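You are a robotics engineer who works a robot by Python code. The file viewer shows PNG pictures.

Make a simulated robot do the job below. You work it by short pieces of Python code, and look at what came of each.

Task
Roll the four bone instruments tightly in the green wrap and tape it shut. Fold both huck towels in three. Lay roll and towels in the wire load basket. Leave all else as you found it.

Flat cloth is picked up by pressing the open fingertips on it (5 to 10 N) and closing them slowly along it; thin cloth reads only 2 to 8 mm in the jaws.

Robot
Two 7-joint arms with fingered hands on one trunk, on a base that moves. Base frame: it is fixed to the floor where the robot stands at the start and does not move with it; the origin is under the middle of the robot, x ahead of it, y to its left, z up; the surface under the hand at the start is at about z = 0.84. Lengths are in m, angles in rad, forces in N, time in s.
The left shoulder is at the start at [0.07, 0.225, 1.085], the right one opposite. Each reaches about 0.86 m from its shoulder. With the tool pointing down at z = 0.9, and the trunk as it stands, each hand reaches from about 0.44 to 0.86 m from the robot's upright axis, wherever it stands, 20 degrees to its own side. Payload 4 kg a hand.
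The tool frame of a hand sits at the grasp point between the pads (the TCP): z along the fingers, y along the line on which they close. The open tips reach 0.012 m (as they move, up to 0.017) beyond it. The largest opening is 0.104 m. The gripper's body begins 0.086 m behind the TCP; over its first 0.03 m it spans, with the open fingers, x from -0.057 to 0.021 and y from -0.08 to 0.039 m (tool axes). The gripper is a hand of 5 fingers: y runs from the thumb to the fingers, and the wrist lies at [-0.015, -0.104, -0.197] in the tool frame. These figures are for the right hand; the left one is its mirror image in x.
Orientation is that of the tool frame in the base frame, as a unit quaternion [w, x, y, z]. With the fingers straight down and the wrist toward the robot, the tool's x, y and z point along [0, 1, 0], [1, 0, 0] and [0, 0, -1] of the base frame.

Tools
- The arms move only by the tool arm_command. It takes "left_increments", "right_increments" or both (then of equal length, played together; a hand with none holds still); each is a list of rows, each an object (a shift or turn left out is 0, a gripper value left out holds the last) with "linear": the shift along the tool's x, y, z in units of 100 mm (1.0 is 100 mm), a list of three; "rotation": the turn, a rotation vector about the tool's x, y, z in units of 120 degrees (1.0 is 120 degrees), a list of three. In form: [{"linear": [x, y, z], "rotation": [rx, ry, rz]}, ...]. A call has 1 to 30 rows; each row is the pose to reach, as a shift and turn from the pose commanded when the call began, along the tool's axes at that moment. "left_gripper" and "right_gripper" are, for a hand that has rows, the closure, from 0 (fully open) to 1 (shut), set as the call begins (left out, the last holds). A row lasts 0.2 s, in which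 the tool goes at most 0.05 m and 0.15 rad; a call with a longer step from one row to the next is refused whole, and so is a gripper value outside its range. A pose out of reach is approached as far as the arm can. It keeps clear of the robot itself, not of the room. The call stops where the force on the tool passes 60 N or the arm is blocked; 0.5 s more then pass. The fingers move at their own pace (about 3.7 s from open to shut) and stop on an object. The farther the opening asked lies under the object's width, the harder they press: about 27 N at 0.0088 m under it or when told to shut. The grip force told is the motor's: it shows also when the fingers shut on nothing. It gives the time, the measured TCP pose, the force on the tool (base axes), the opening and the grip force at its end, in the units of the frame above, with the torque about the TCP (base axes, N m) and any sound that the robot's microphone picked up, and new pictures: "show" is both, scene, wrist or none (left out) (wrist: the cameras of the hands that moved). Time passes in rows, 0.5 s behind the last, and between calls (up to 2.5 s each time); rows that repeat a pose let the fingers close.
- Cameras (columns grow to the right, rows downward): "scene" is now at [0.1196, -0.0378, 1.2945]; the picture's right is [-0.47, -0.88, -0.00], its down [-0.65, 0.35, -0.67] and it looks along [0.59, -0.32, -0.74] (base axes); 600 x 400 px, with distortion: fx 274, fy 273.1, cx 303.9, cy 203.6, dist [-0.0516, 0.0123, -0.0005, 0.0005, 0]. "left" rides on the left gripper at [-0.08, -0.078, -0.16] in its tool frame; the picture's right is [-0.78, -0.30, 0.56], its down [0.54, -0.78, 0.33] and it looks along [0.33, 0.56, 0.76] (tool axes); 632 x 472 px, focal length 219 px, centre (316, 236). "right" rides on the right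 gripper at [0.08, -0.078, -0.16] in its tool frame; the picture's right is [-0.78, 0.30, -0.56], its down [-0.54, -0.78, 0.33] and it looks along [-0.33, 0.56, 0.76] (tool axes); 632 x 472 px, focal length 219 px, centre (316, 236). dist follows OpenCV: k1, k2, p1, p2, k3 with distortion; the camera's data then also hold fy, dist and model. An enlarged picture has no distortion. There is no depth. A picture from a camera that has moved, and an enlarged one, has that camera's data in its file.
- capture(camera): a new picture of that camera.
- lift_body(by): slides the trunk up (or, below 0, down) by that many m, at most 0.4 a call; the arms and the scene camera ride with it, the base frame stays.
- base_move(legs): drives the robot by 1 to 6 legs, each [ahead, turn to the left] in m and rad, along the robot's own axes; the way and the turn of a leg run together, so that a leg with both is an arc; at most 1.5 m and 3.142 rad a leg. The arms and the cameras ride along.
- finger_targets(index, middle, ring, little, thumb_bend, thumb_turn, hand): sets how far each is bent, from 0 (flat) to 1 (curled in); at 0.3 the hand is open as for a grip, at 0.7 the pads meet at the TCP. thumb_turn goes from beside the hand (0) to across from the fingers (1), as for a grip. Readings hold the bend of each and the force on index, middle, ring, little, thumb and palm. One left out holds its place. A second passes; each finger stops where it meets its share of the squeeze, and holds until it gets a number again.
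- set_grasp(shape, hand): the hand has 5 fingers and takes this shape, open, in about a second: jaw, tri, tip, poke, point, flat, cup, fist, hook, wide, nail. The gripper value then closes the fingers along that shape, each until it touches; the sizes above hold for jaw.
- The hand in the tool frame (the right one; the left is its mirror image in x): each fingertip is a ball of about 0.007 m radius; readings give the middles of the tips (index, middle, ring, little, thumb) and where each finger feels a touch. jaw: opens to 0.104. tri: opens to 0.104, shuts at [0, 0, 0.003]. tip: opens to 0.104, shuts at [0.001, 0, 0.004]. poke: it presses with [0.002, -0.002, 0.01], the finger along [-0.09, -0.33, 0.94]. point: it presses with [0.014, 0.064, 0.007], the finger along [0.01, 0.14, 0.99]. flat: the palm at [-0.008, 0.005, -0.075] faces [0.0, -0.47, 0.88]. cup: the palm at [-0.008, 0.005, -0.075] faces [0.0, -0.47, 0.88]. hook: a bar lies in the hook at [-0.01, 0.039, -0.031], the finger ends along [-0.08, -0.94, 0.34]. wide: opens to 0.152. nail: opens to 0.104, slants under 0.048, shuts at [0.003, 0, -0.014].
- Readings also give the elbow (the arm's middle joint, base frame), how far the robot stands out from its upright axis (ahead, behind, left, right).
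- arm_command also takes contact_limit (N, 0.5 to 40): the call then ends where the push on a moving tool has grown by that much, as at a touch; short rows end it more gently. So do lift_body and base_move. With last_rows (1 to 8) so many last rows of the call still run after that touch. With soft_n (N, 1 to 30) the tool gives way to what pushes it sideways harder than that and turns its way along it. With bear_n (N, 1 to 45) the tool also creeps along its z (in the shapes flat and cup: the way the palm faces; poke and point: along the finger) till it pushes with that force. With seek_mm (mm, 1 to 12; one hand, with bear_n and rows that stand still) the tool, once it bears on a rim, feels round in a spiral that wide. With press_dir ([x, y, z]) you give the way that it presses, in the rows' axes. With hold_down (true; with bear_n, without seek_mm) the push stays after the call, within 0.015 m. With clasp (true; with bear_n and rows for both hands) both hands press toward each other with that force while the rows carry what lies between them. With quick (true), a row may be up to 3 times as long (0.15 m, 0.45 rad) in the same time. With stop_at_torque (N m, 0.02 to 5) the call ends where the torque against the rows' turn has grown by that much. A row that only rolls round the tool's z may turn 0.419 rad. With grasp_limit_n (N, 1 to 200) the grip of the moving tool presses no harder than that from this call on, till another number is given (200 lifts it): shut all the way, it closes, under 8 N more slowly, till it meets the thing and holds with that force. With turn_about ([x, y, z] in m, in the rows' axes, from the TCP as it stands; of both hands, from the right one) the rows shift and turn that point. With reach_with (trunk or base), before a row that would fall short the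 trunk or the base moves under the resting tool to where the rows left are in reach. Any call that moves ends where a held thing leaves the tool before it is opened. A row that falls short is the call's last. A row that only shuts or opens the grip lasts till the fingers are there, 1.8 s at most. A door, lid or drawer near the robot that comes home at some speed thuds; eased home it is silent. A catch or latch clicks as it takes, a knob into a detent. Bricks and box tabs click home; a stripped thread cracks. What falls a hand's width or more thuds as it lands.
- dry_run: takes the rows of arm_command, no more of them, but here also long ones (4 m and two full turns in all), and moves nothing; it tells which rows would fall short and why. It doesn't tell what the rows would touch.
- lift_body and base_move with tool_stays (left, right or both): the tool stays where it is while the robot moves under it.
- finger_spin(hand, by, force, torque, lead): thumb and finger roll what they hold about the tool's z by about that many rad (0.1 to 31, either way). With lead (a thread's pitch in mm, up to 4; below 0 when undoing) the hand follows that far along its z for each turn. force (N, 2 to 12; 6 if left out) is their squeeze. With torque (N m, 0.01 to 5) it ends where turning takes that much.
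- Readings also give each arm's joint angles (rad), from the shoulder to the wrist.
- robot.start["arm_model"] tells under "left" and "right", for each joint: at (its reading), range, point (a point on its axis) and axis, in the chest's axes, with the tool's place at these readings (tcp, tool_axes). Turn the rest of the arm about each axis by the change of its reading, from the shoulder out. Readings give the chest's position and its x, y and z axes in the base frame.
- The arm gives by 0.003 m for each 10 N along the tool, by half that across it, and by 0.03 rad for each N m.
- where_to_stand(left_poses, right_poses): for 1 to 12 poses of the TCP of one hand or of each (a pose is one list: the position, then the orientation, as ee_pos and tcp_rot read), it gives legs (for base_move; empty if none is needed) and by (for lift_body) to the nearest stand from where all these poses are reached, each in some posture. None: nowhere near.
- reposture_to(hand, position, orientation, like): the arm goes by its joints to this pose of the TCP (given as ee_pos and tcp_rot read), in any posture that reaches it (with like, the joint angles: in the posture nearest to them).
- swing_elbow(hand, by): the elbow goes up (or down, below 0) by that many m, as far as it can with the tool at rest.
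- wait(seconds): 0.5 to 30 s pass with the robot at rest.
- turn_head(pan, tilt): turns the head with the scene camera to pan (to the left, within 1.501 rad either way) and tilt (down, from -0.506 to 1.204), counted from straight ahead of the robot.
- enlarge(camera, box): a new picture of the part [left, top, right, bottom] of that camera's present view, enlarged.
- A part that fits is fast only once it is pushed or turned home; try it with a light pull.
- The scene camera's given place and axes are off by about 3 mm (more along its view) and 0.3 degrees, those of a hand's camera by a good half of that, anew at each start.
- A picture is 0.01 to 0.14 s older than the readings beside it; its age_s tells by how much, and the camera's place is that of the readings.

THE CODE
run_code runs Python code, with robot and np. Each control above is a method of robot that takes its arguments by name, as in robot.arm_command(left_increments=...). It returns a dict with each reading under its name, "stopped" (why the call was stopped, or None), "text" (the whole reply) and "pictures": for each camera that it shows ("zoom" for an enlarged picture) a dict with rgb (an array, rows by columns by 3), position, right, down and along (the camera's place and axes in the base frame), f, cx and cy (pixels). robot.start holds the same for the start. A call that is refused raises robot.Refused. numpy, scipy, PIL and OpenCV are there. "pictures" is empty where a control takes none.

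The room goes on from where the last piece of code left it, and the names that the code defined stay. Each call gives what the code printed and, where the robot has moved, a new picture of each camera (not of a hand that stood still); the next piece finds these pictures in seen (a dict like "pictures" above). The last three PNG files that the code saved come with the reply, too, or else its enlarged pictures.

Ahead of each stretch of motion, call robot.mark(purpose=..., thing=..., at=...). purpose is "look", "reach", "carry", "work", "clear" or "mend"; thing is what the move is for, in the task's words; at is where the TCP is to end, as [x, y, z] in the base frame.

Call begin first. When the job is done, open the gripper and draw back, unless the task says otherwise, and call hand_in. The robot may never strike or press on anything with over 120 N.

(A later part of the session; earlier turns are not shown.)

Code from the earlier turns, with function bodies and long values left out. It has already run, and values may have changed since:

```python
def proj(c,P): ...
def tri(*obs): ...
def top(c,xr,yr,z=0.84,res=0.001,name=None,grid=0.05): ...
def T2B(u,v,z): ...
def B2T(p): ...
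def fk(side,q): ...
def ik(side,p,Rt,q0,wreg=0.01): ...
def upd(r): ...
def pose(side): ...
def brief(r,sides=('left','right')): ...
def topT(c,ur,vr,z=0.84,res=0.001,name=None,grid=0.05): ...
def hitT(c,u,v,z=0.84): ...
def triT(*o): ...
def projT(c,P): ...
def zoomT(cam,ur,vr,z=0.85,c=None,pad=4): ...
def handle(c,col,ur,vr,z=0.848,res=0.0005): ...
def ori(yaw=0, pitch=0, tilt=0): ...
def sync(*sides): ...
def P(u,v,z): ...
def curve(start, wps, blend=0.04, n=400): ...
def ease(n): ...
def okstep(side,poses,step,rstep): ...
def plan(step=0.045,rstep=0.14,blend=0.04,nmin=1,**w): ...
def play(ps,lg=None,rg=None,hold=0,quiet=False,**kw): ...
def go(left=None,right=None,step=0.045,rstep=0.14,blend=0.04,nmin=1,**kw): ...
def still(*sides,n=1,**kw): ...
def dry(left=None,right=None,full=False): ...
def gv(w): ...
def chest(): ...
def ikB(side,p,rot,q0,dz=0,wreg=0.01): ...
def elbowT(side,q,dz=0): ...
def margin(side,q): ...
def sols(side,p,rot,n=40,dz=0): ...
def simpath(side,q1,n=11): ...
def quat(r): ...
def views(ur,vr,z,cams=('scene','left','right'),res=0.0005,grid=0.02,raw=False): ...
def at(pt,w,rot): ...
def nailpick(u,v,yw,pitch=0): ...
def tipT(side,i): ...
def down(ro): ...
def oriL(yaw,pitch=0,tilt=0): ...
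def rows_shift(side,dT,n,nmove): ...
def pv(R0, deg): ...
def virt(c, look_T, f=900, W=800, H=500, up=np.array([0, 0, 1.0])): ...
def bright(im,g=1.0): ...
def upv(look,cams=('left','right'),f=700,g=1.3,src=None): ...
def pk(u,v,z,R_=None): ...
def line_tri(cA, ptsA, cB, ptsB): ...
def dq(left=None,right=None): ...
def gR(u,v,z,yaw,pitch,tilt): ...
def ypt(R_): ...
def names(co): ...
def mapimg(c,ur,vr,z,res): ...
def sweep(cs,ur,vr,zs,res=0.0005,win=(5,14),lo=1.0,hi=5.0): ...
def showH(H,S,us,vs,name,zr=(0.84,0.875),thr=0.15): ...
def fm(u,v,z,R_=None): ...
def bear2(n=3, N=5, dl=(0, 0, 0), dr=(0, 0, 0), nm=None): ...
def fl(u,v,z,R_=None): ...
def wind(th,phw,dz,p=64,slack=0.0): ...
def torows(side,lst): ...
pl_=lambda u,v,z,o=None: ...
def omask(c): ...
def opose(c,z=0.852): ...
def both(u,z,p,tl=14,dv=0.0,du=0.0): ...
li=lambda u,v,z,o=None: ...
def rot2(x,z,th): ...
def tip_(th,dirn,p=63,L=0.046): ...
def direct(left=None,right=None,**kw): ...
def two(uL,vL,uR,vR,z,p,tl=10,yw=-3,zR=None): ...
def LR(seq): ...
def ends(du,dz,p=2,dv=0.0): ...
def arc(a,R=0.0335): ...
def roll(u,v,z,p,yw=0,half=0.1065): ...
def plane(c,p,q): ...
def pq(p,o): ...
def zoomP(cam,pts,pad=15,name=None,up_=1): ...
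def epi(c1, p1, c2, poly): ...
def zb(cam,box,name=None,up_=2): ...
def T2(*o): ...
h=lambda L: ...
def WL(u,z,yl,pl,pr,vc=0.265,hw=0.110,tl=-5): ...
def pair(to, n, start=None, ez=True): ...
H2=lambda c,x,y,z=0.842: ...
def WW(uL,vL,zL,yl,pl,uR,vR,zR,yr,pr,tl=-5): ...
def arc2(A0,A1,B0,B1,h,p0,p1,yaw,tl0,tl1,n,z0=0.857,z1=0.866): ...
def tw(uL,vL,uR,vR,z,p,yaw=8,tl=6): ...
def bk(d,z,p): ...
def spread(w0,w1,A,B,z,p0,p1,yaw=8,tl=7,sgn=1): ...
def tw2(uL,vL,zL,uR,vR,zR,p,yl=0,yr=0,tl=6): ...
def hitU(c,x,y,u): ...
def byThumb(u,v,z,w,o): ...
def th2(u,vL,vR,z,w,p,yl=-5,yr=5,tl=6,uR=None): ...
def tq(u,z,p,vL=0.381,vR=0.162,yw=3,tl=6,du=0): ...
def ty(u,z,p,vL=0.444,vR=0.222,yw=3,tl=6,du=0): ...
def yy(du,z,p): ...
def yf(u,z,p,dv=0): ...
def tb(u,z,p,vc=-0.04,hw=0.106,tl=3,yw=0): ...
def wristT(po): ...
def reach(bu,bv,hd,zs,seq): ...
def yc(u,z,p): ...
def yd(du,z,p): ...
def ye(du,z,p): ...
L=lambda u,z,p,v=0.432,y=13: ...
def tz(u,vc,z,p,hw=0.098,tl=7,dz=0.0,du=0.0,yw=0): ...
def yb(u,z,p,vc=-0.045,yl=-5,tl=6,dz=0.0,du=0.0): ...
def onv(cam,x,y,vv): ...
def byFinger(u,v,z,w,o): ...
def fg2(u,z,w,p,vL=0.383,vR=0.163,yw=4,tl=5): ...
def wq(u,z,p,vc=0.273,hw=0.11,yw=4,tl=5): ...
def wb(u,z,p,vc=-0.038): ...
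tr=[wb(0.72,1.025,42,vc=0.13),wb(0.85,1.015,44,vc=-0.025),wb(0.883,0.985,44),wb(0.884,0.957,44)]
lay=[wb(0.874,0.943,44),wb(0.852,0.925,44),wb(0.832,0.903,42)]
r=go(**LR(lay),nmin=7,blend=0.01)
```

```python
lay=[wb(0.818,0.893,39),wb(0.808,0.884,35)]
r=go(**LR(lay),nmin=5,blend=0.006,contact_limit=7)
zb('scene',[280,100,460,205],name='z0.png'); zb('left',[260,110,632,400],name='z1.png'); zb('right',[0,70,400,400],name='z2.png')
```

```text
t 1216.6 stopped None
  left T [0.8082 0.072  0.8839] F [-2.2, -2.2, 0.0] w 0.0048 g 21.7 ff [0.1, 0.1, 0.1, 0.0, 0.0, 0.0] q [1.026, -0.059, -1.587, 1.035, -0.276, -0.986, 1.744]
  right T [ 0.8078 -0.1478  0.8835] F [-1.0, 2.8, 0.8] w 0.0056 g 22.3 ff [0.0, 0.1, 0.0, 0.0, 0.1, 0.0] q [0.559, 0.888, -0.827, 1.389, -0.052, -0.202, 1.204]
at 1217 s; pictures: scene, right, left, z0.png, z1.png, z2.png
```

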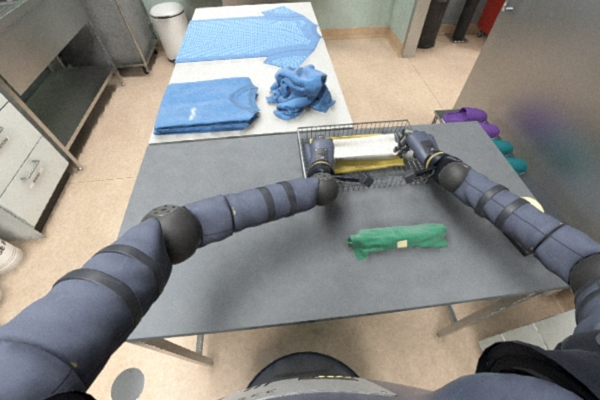

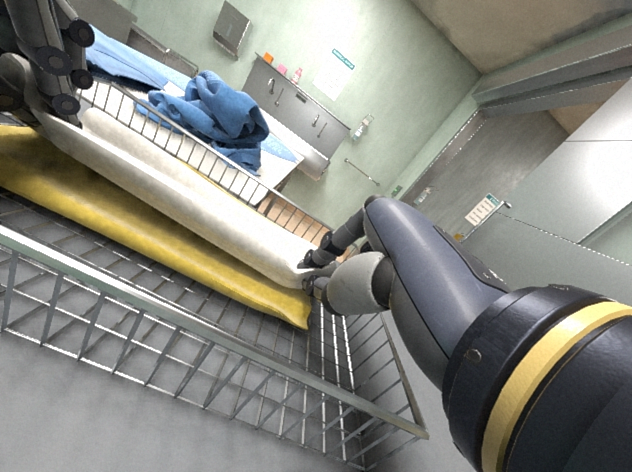

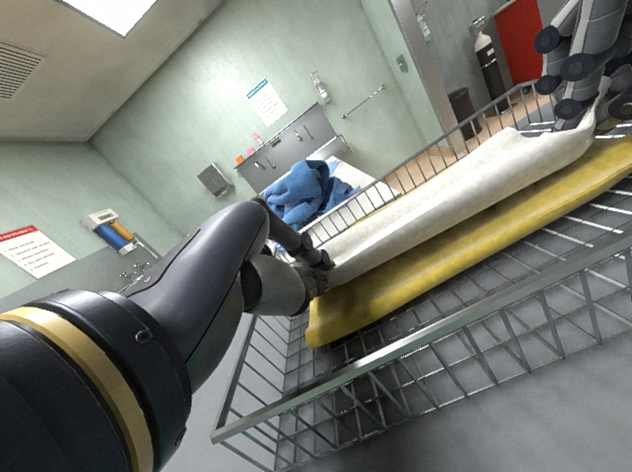

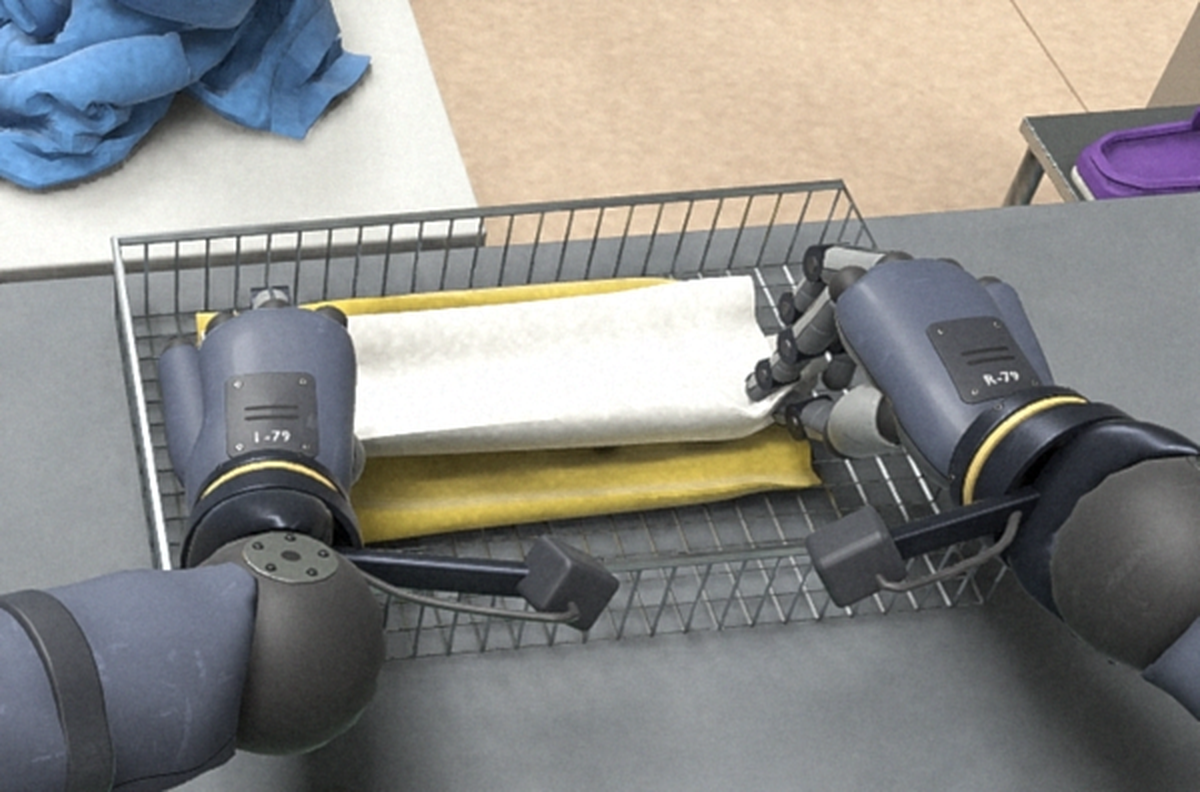

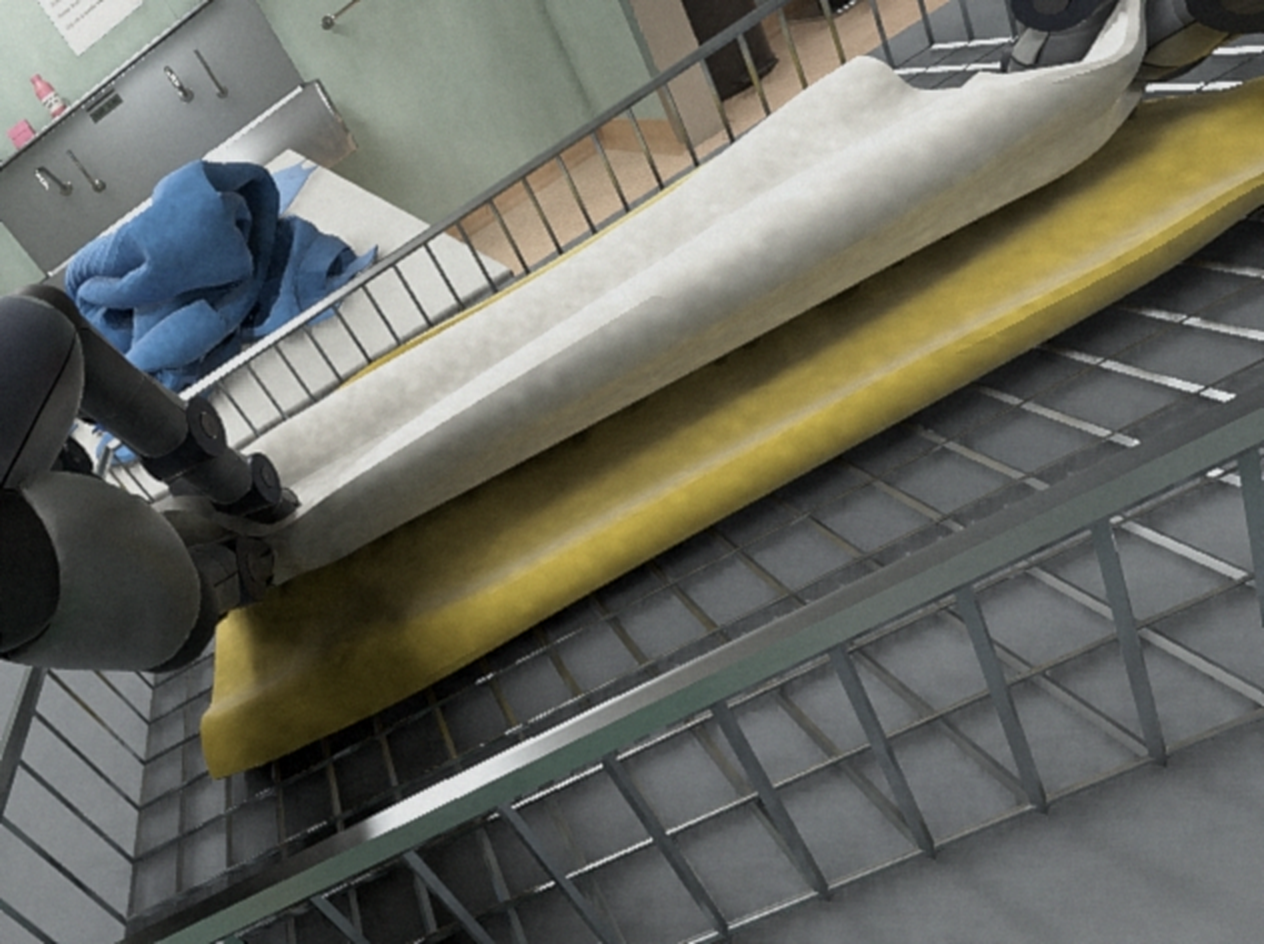

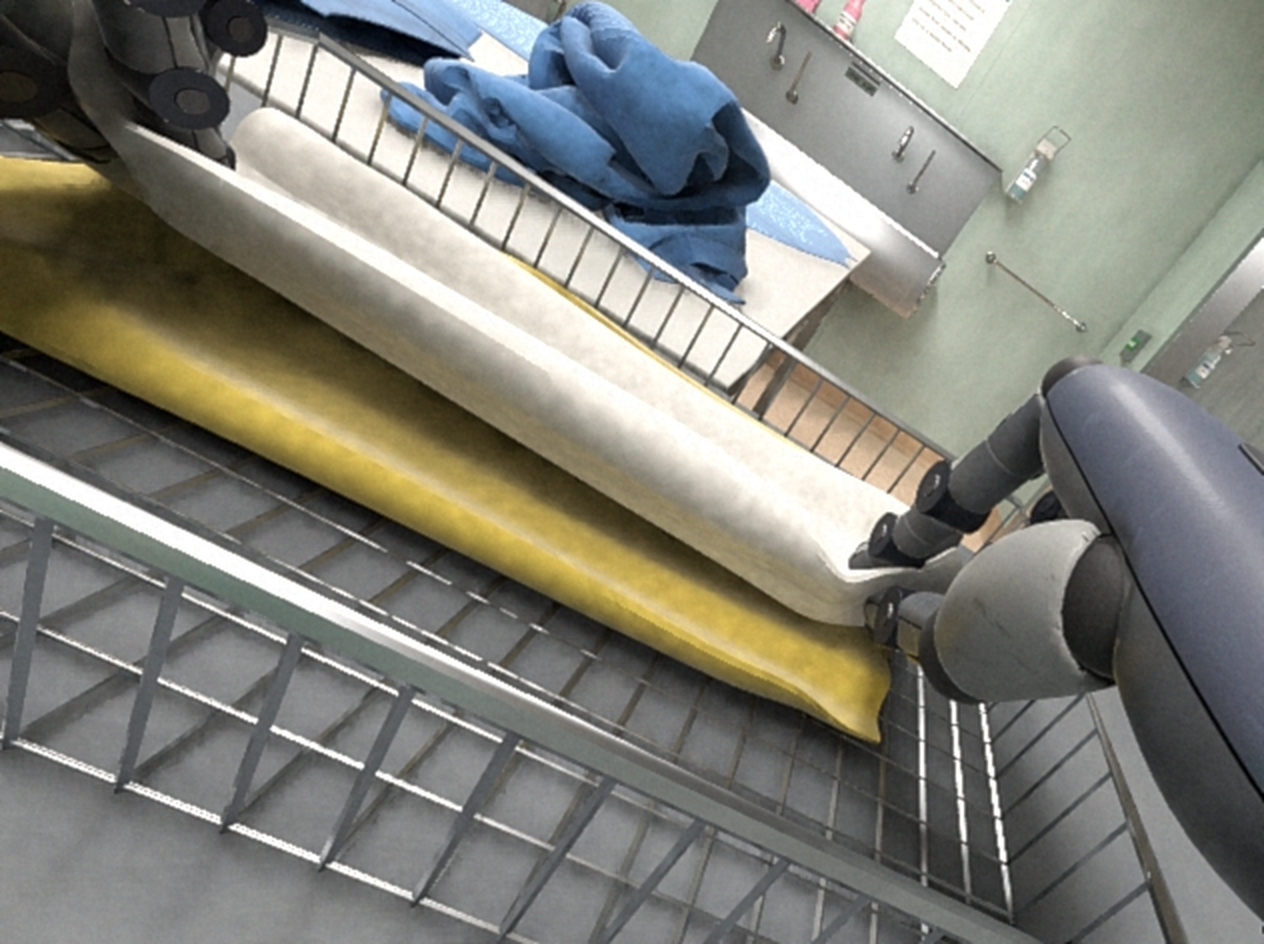

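```python
out=[wb(0.806,0.884,34),wb(0.789,0.887,27),wb(0.767,0.899,20),wb(0.742,0.945,14)]
print(dq(**LR(out)))
robot.mark(purpose='clear',thing='white huck towel',at=list(out[-1][0][0]))
r=still('left','right',n=3,lg=gv(0.024),rg=gv(0.024))
r=go(**LR(out),nmin=10,blend=0.01)
views((0.70,0.96),(-0.23,0.15),0.86,cams=('scene',),res=0.0004); zb('left',[260,110,632,400],name='z1.png'); zb('right',[0,70,400,400],name='z2.png')
```

```text
every row is in reach
t 1217.6 stopped None
  left T [0.8078 0.073  0.8842] F [-1.6, -0.5, -0.2] w 0.024 g 0.0 ff [0.0, 0.1, 0.0, 0.0, 0.0, 0.1] q [1.025, -0.054, -1.583, 1.042, -0.278, -0.988, 1.747]
  right T [ 0.8081 -0.1484  0.8845] F [-2.5, -0.4, 0.5] w 0.0252 g 0.0 ff [0.1, 0.0, 0.0, 0.1, 0.1, 0.0] q [0.569, 0.895, -0.841, 1.386, -0.042, -0.19, 1.203]
t 1220.1 stopped None
  left T [0.7419 0.0717 0.9448] F [-3.0, -0.9, 0.2] w 0.0248 g 0.0 ff [0.0, 0.0, 0.0, 0.0, 0.0, 0.1] q [1.15, 0.016, -1.436, 1.37, 0.288, -1.285, 1.395]
  right T [ 0.7412 -0.148   0.945 ] F [-1.2, 0.9, -2.8] w 0.0252 g 0.1 ff [0.0, 0.0, 0.0, 0.0, 0.0, 0.0] q [1.203, 1.192, -1.508, 1.707, 0.805, -0.527, 0.864]
at 1220 s; pictures: scene, right, left, v_scene.png, z1.png, z2.png
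```

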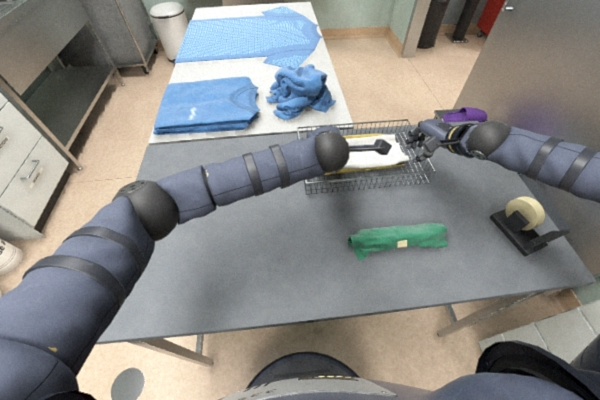

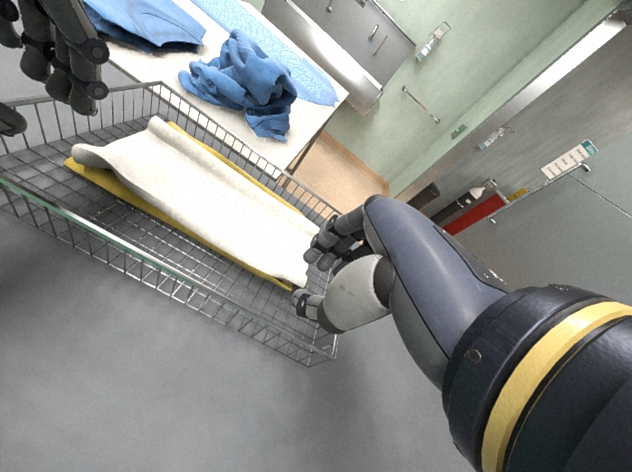

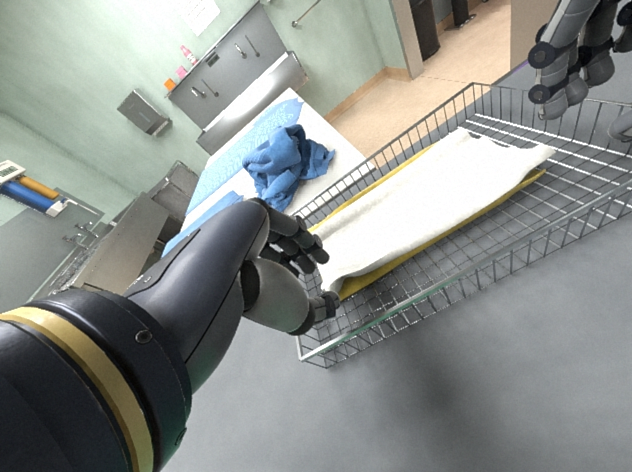

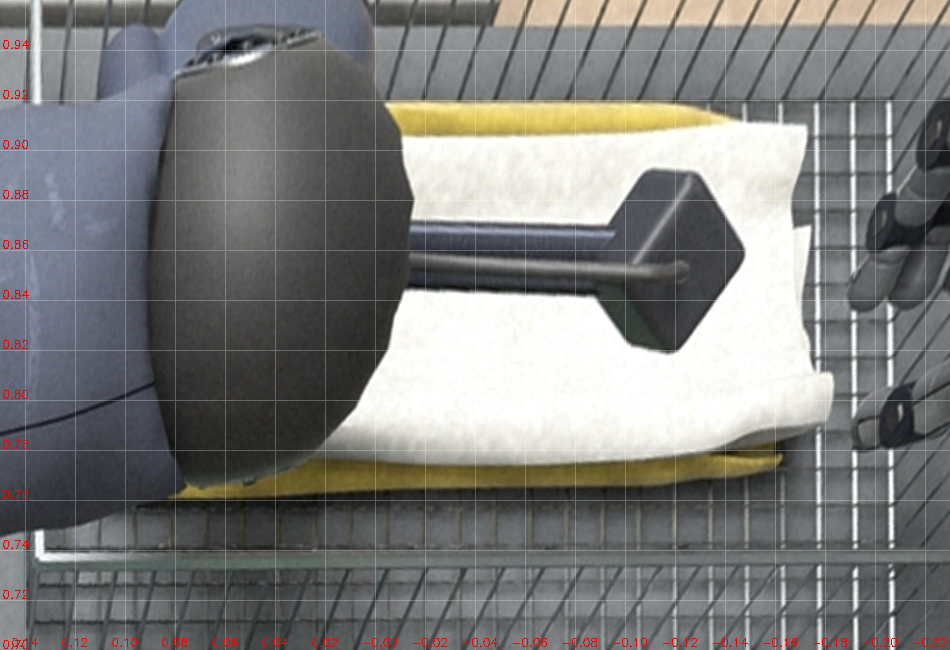

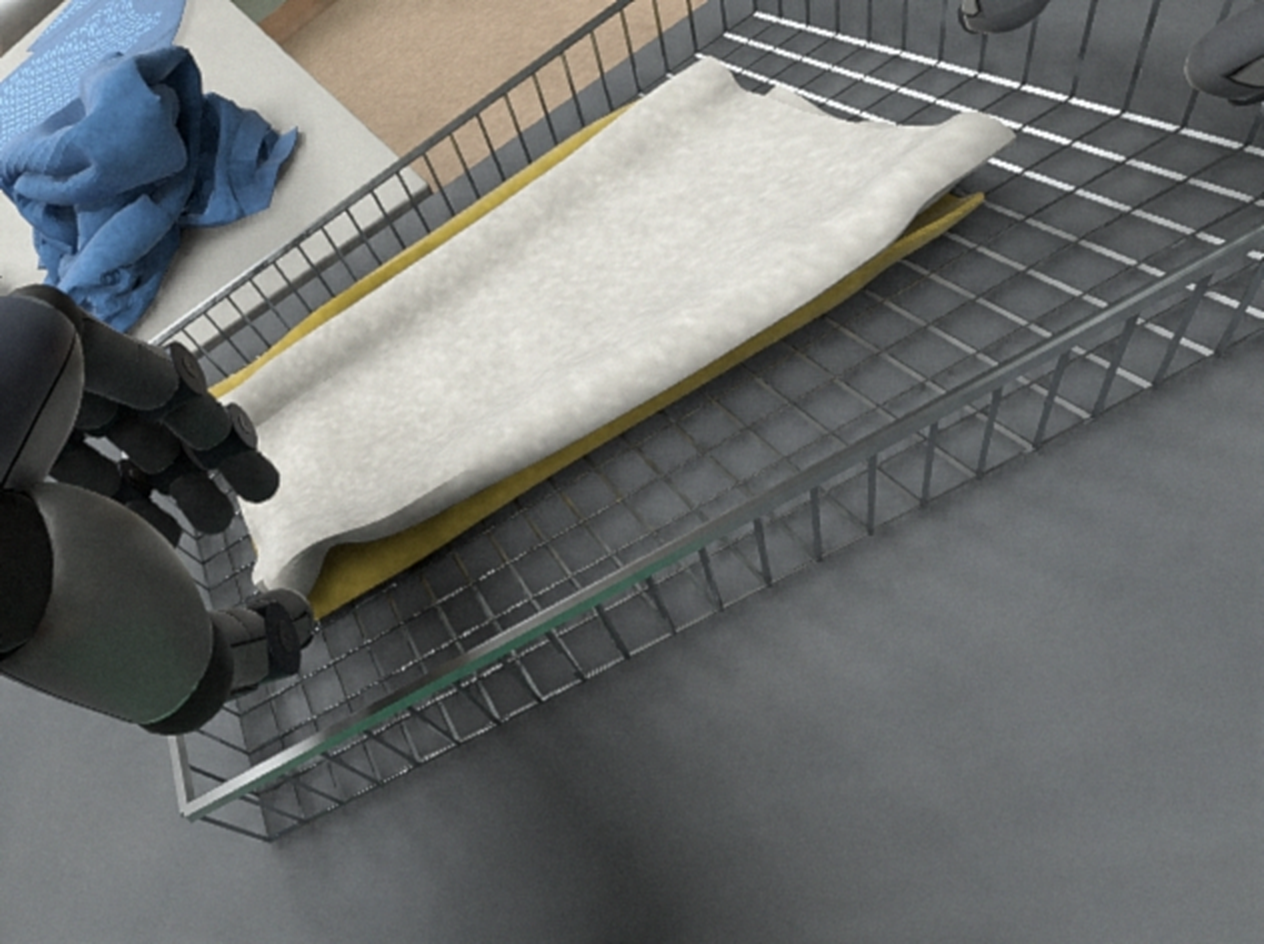

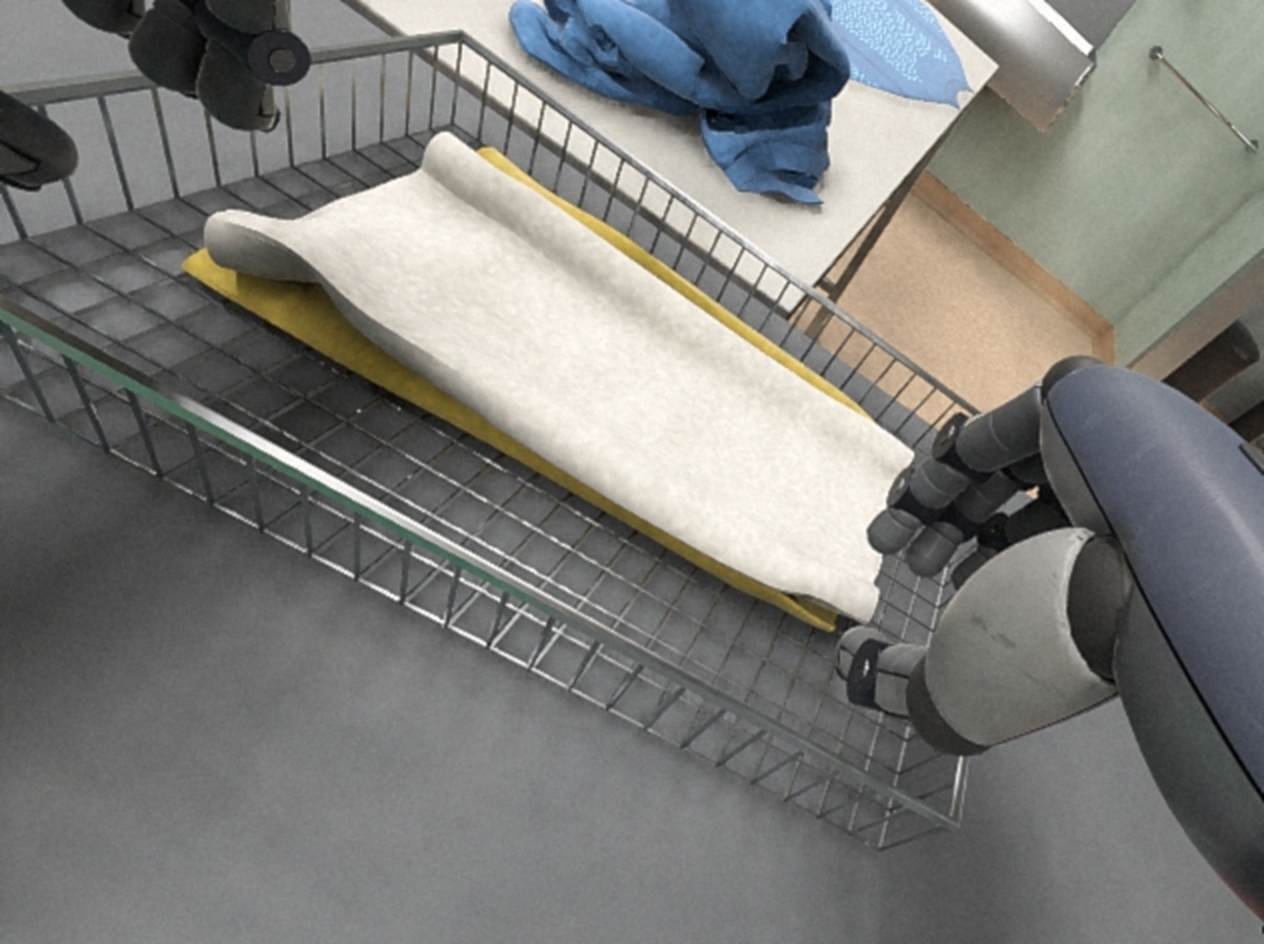

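```python
views((0.48,0.62),(-0.24,0.10),0.855,cams=('scene',),res=0.0003,grid=0.02)
zb('scene',[335,205,465,280],name='z1.png')
```

```text
at 1220 s; pictures: v_scene.png, z1.png
```

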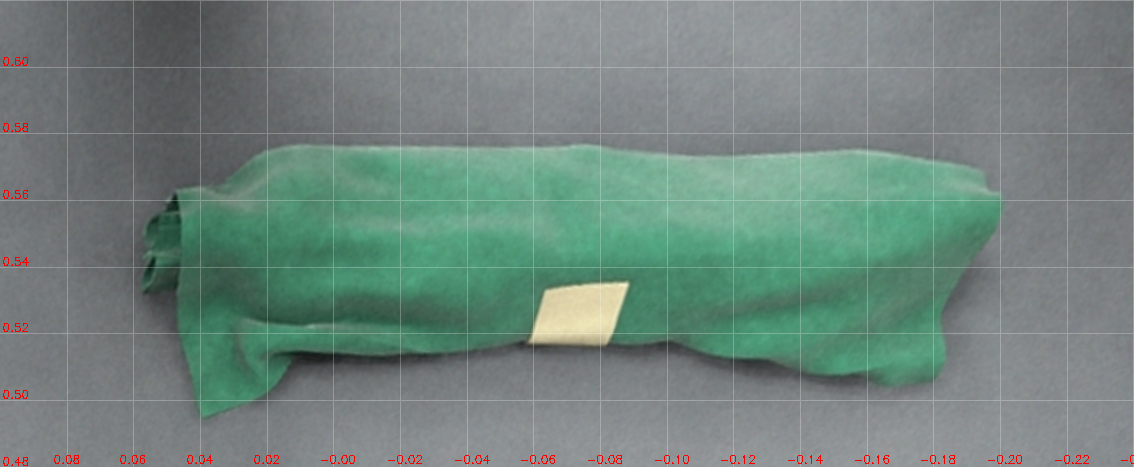

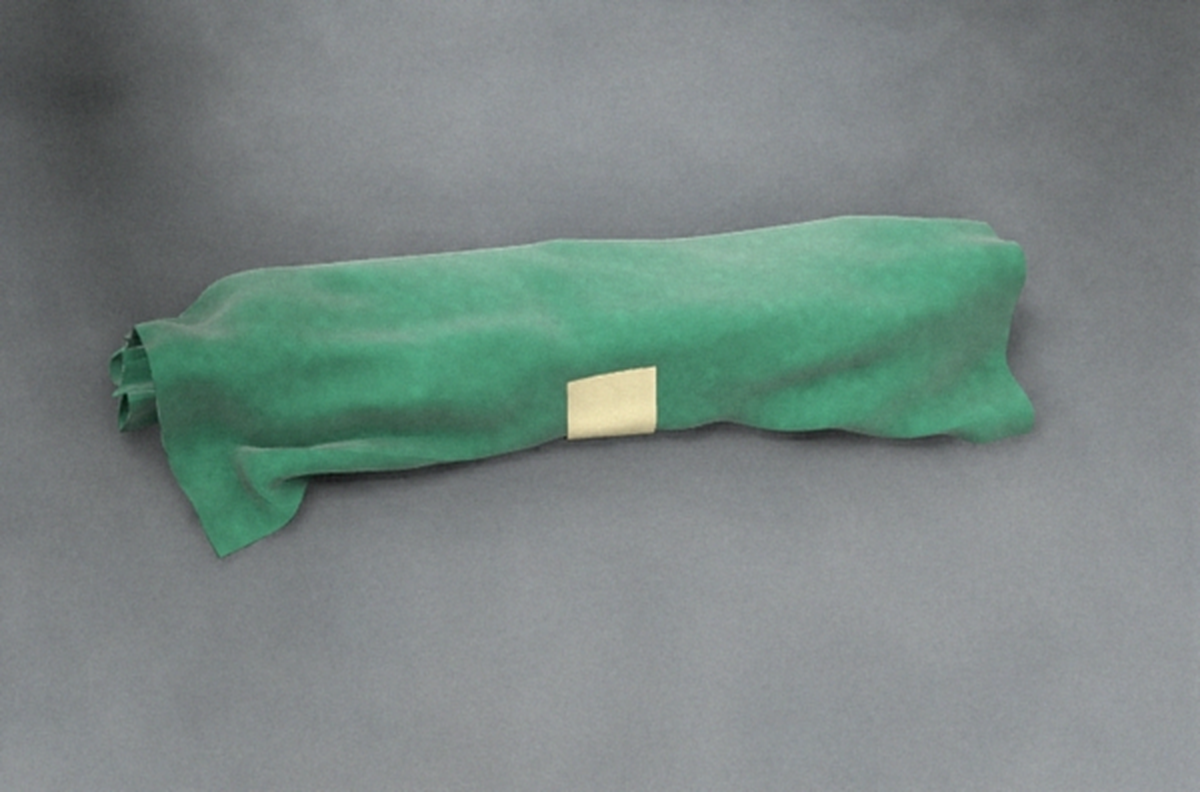

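```python
ap=[roll(0.68,-0.055,0.955,8),roll(0.56,-0.07,0.93,2),roll(0.545,-0.07,0.89,0),roll(0.545,-0.07,0.857,0)]
print(dq(**LR(ap)))
for p_ in (0,-8,-14,-20):
    cy=[roll(0.55,-0.07,0.93,0),roll(0.68,-0.05,0.96,p_/2),roll(0.757,-0.04,0.95,p_),roll(0.757,-0.04,0.865,p_)]
    print(p_,dq(**LR(ap+cy)),reach(0.128,0.203,0,1.24,cy[-2:]))
```

```text
every row is in reach
0 every row is in reach [(np.float64(0.572), np.float64(0.485)), (np.float64(0.592), np.float64(0.509))]
-8 every row is in reach [(np.float64(0.593), np.float64(0.51)), (np.float64(0.61), np.float64(0.53))]
-14 every row is in reach [(np.float64(0.61), np.float64(0.53)), (np.float64(0.627), np.float64(0.549))]
-20 every row is in reach [(np.float64(0.629), np.float64(0.552)), (np.float64(0.644), np.float64(0.569))]
at 1220 s; pictures: scene
```

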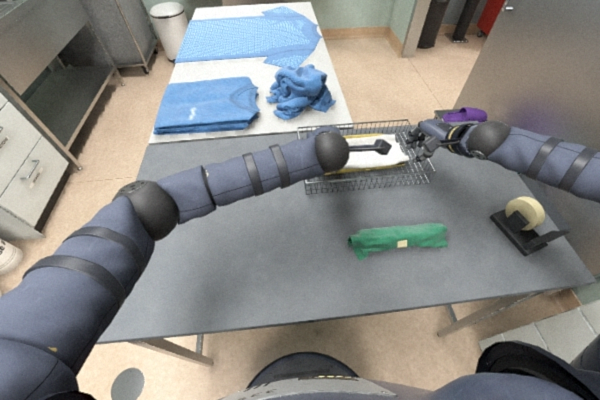

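```python
ap=[roll(0.68,-0.055,0.955,8),roll(0.56,-0.07,0.93,2),roll(0.545,-0.07,0.893,0)]
robot.mark(purpose='reach',thing='taped green roll',at=list(roll(0.545,-0.07,0.853,0)[0][0]))
r=go(**LR(ap),lg=gv(0.056),rg=gv(0.056),blend=0.03,nmin=11)
print(B2T(r['right_elbow']),B2T(r['left_elbow']))
zb('left',[230,130,632,430],name='z1.png'); zb('right',[0,110,420,430],name='z2.png')
views((0.68,0.96),(-0.24,0.16),0.86,cams=('scene',),res=0.0004)
```

```text
t 1223.4 stopped None
  left T [0.546  0.0364 0.894 ] F [-3.1, -0.5, -1.7] w 0.0544 g 0.0 ff [0.1, 0.1, 0.0, 0.0, 0.1, 0.0] q [1.007, -0.049, -1.564, 1.717, 0.356, -1.639, 1.707]
  right T [ 0.5466 -0.1754  0.8939] F [-0.9, -0.4, 0.1] w 0.0536 g 0.0 ff [0.1, 0.1, 0.0, 0.1, 0.0, 0.0] q [1.031, 1.592, -1.588, 2.138, 0.702, -0.579, 1.122]
[ 0.2046 -0.3527  1.233 ] [0.4787 0.3891 1.064 ]
at 1223 s; pictures: scene, right, left, z1.png, z2.png, v_scene.png
```

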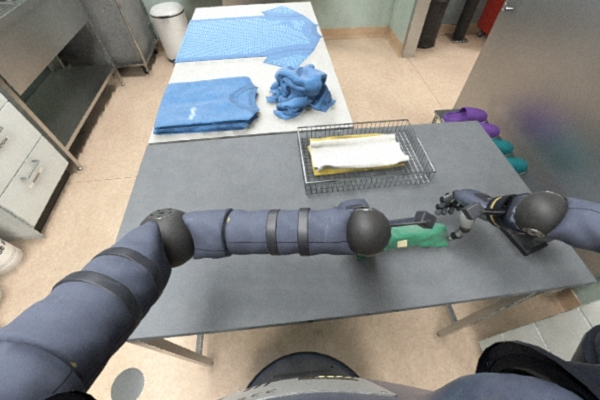

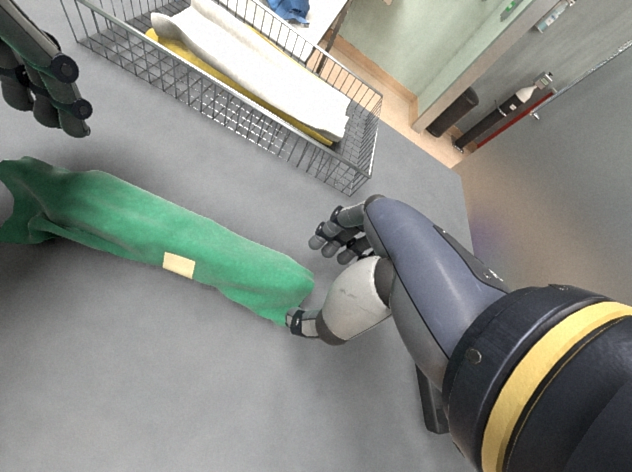

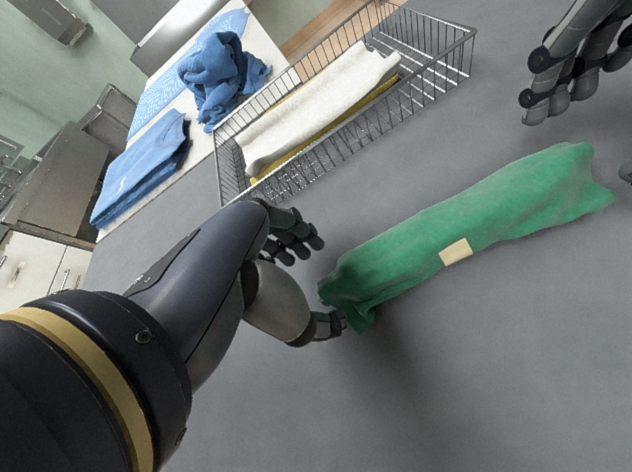

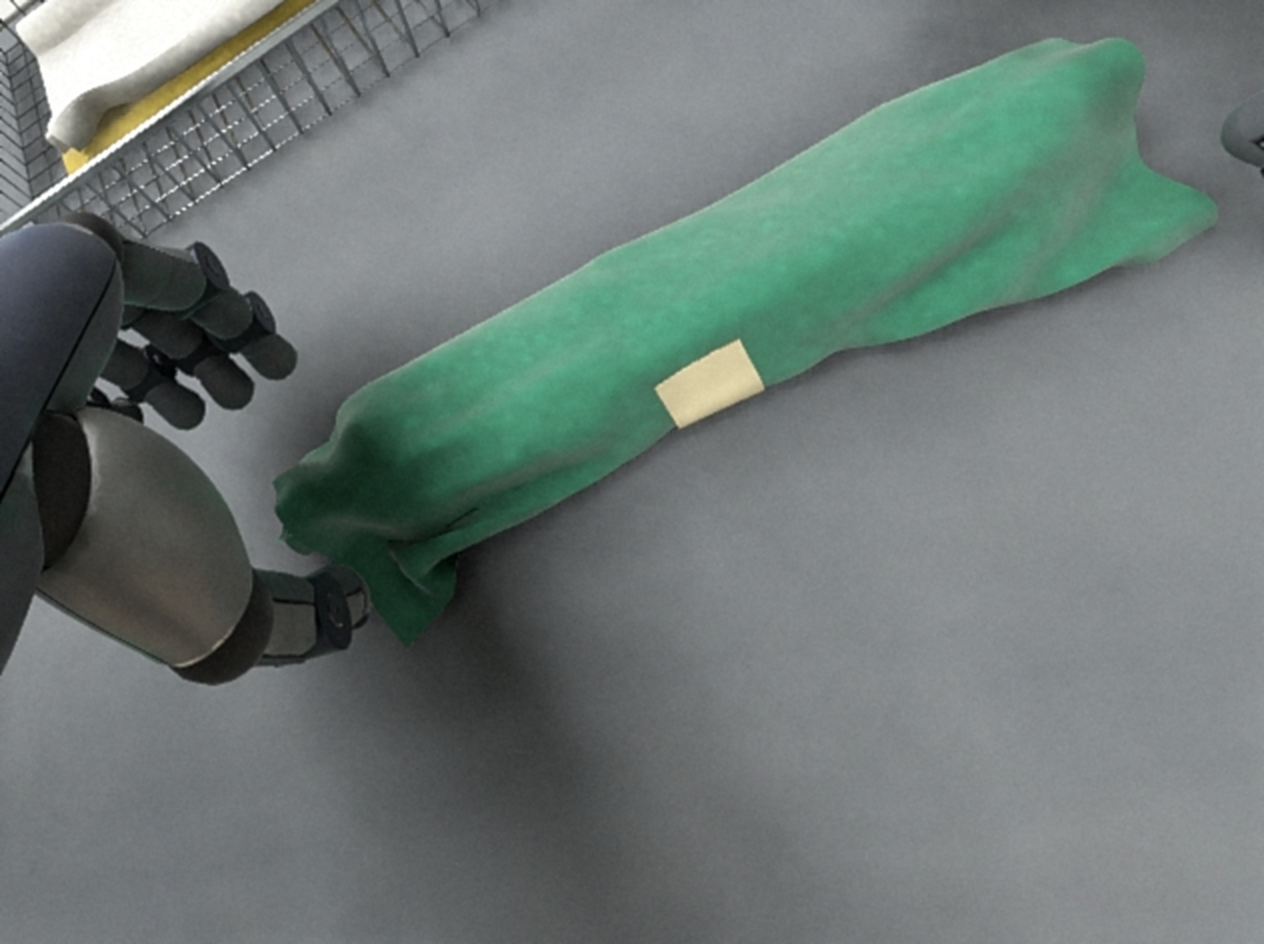

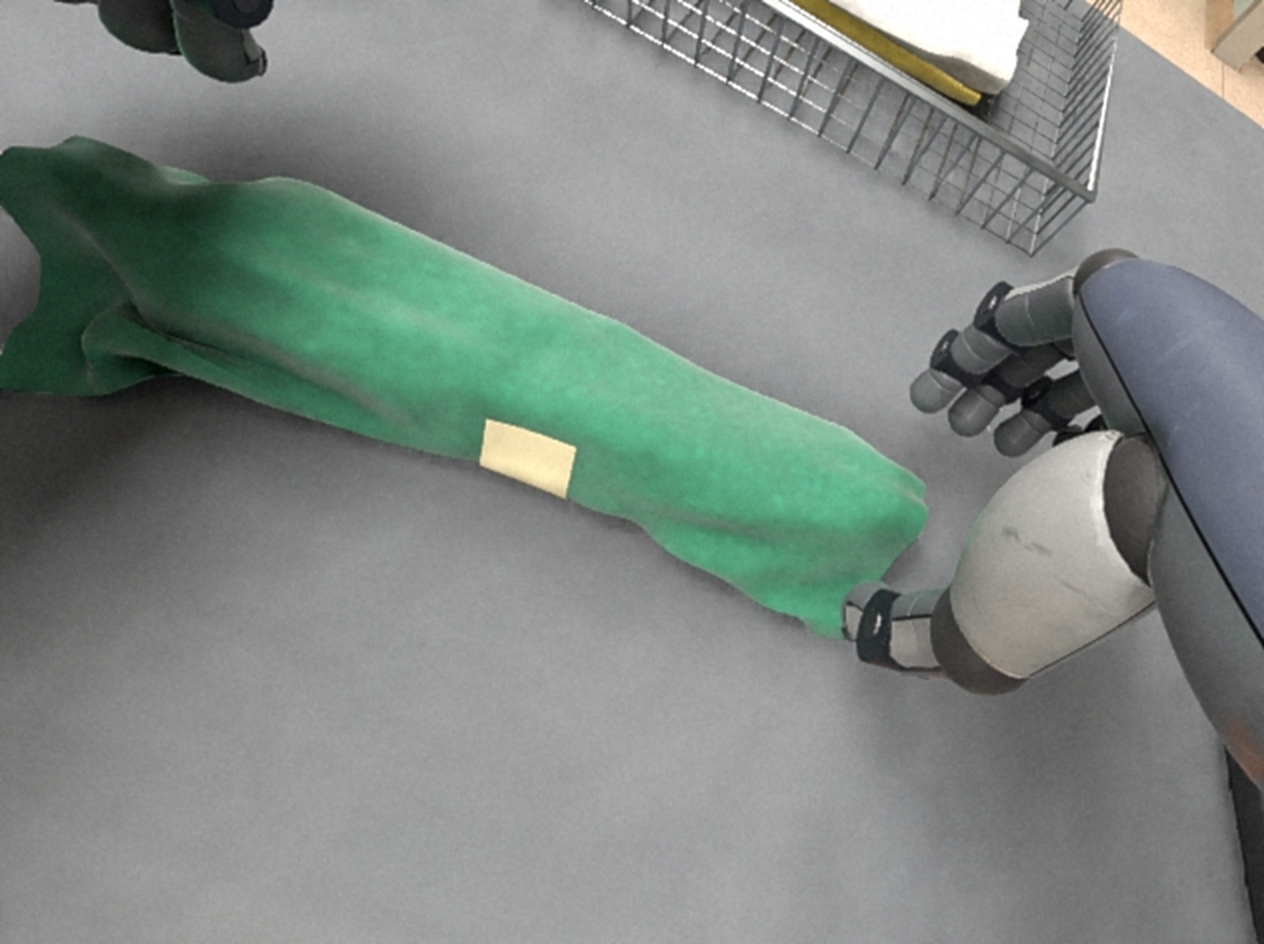

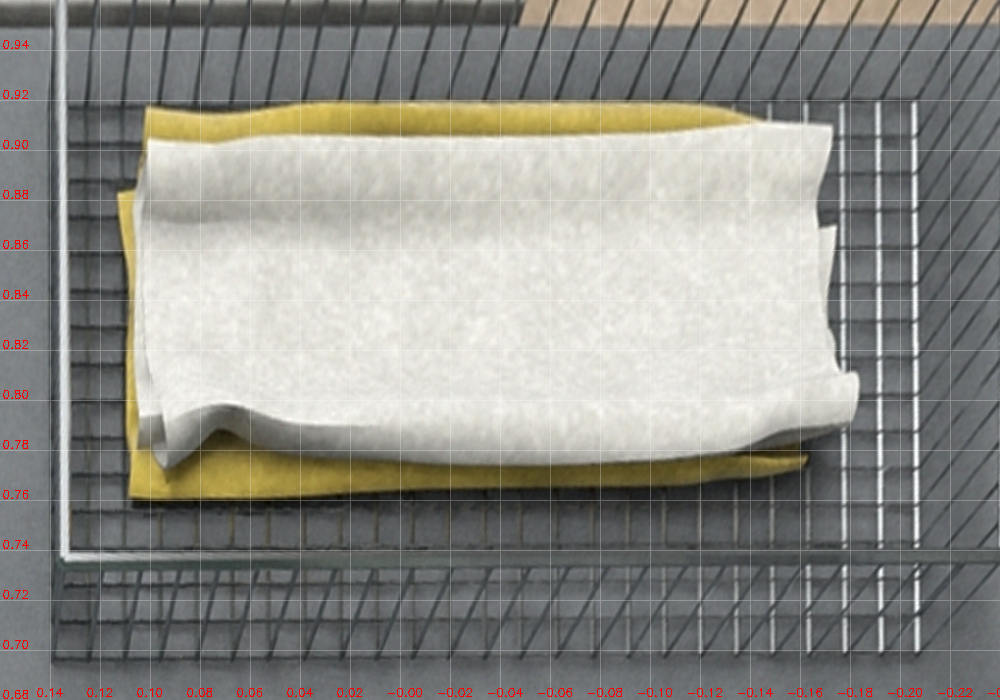

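```python
r=go(**LR([roll(0.544,-0.0695,0.857,0)]),nmin=5,contact_limit=8)
r=still('left','right',n=4,bear_n=5); sync()
for s in ('left','right'): print(s,[np.round(tipT(s,i),4) for i in (0,1,4)])
zb('left',[230,130,632,430],name='z1.png'); zb('right',[0,110,420,430],name='z2.png')
```

```text
t 1225.3 stopped None
  left T [0.5437 0.0364 0.8564] F [-2.9, 0.4, -0.4] w 0.0544 g 0.1 ff [0.0, 0.0, 0.1, 0.1, 0.0, 0.1] q [0.962, -0.044, -1.623, 1.658, 0.307, -1.562, 1.737]
  right T [ 0.5437 -0.1768  0.8568] F [-2.3, 1.6, 1.8] w 0.0536 g 0.1 ff [0.0, 0.0, 0.1, 0.0, 0.0, 0.1] q [0.967, 1.536, -1.634, 2.079, 0.52, -0.527, 1.265]
t 1226.6 stopped None
  left T [0.5444 0.0369 0.8534] F [-2.8, -1.0, 4.5] w 0.056 g 0.0 ff [0.0, 2.7, 0.1, 0.0, 0.0, 0.0] q [0.955, -0.047, -1.627, 1.649, 0.297, -1.562, 1.744]
  right T [ 0.5445 -0.1745  0.8533] F [-1.9, 2.1, 3.1] w 0.0548 g 0.1 ff [0.1, 2.4, 0.1, 0.1, 0.0, 0.0] q [0.955, 1.525, -1.637, 2.075, 0.463, -0.522, 1.312]
left [array([0.5789, 0.0309, 0.8506]), array([0.5801, 0.047 , 0.8494]), array([0.5088, 0.0366, 0.8511])]
right [array([ 0.5793, -0.1702,  0.85  ]), array([ 0.5787, -0.1873,  0.8492]), array([ 0.509 , -0.171 ,  0.8506])]
at 1227 s; pictures: scene, right, left, z1.png, z2.png
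```

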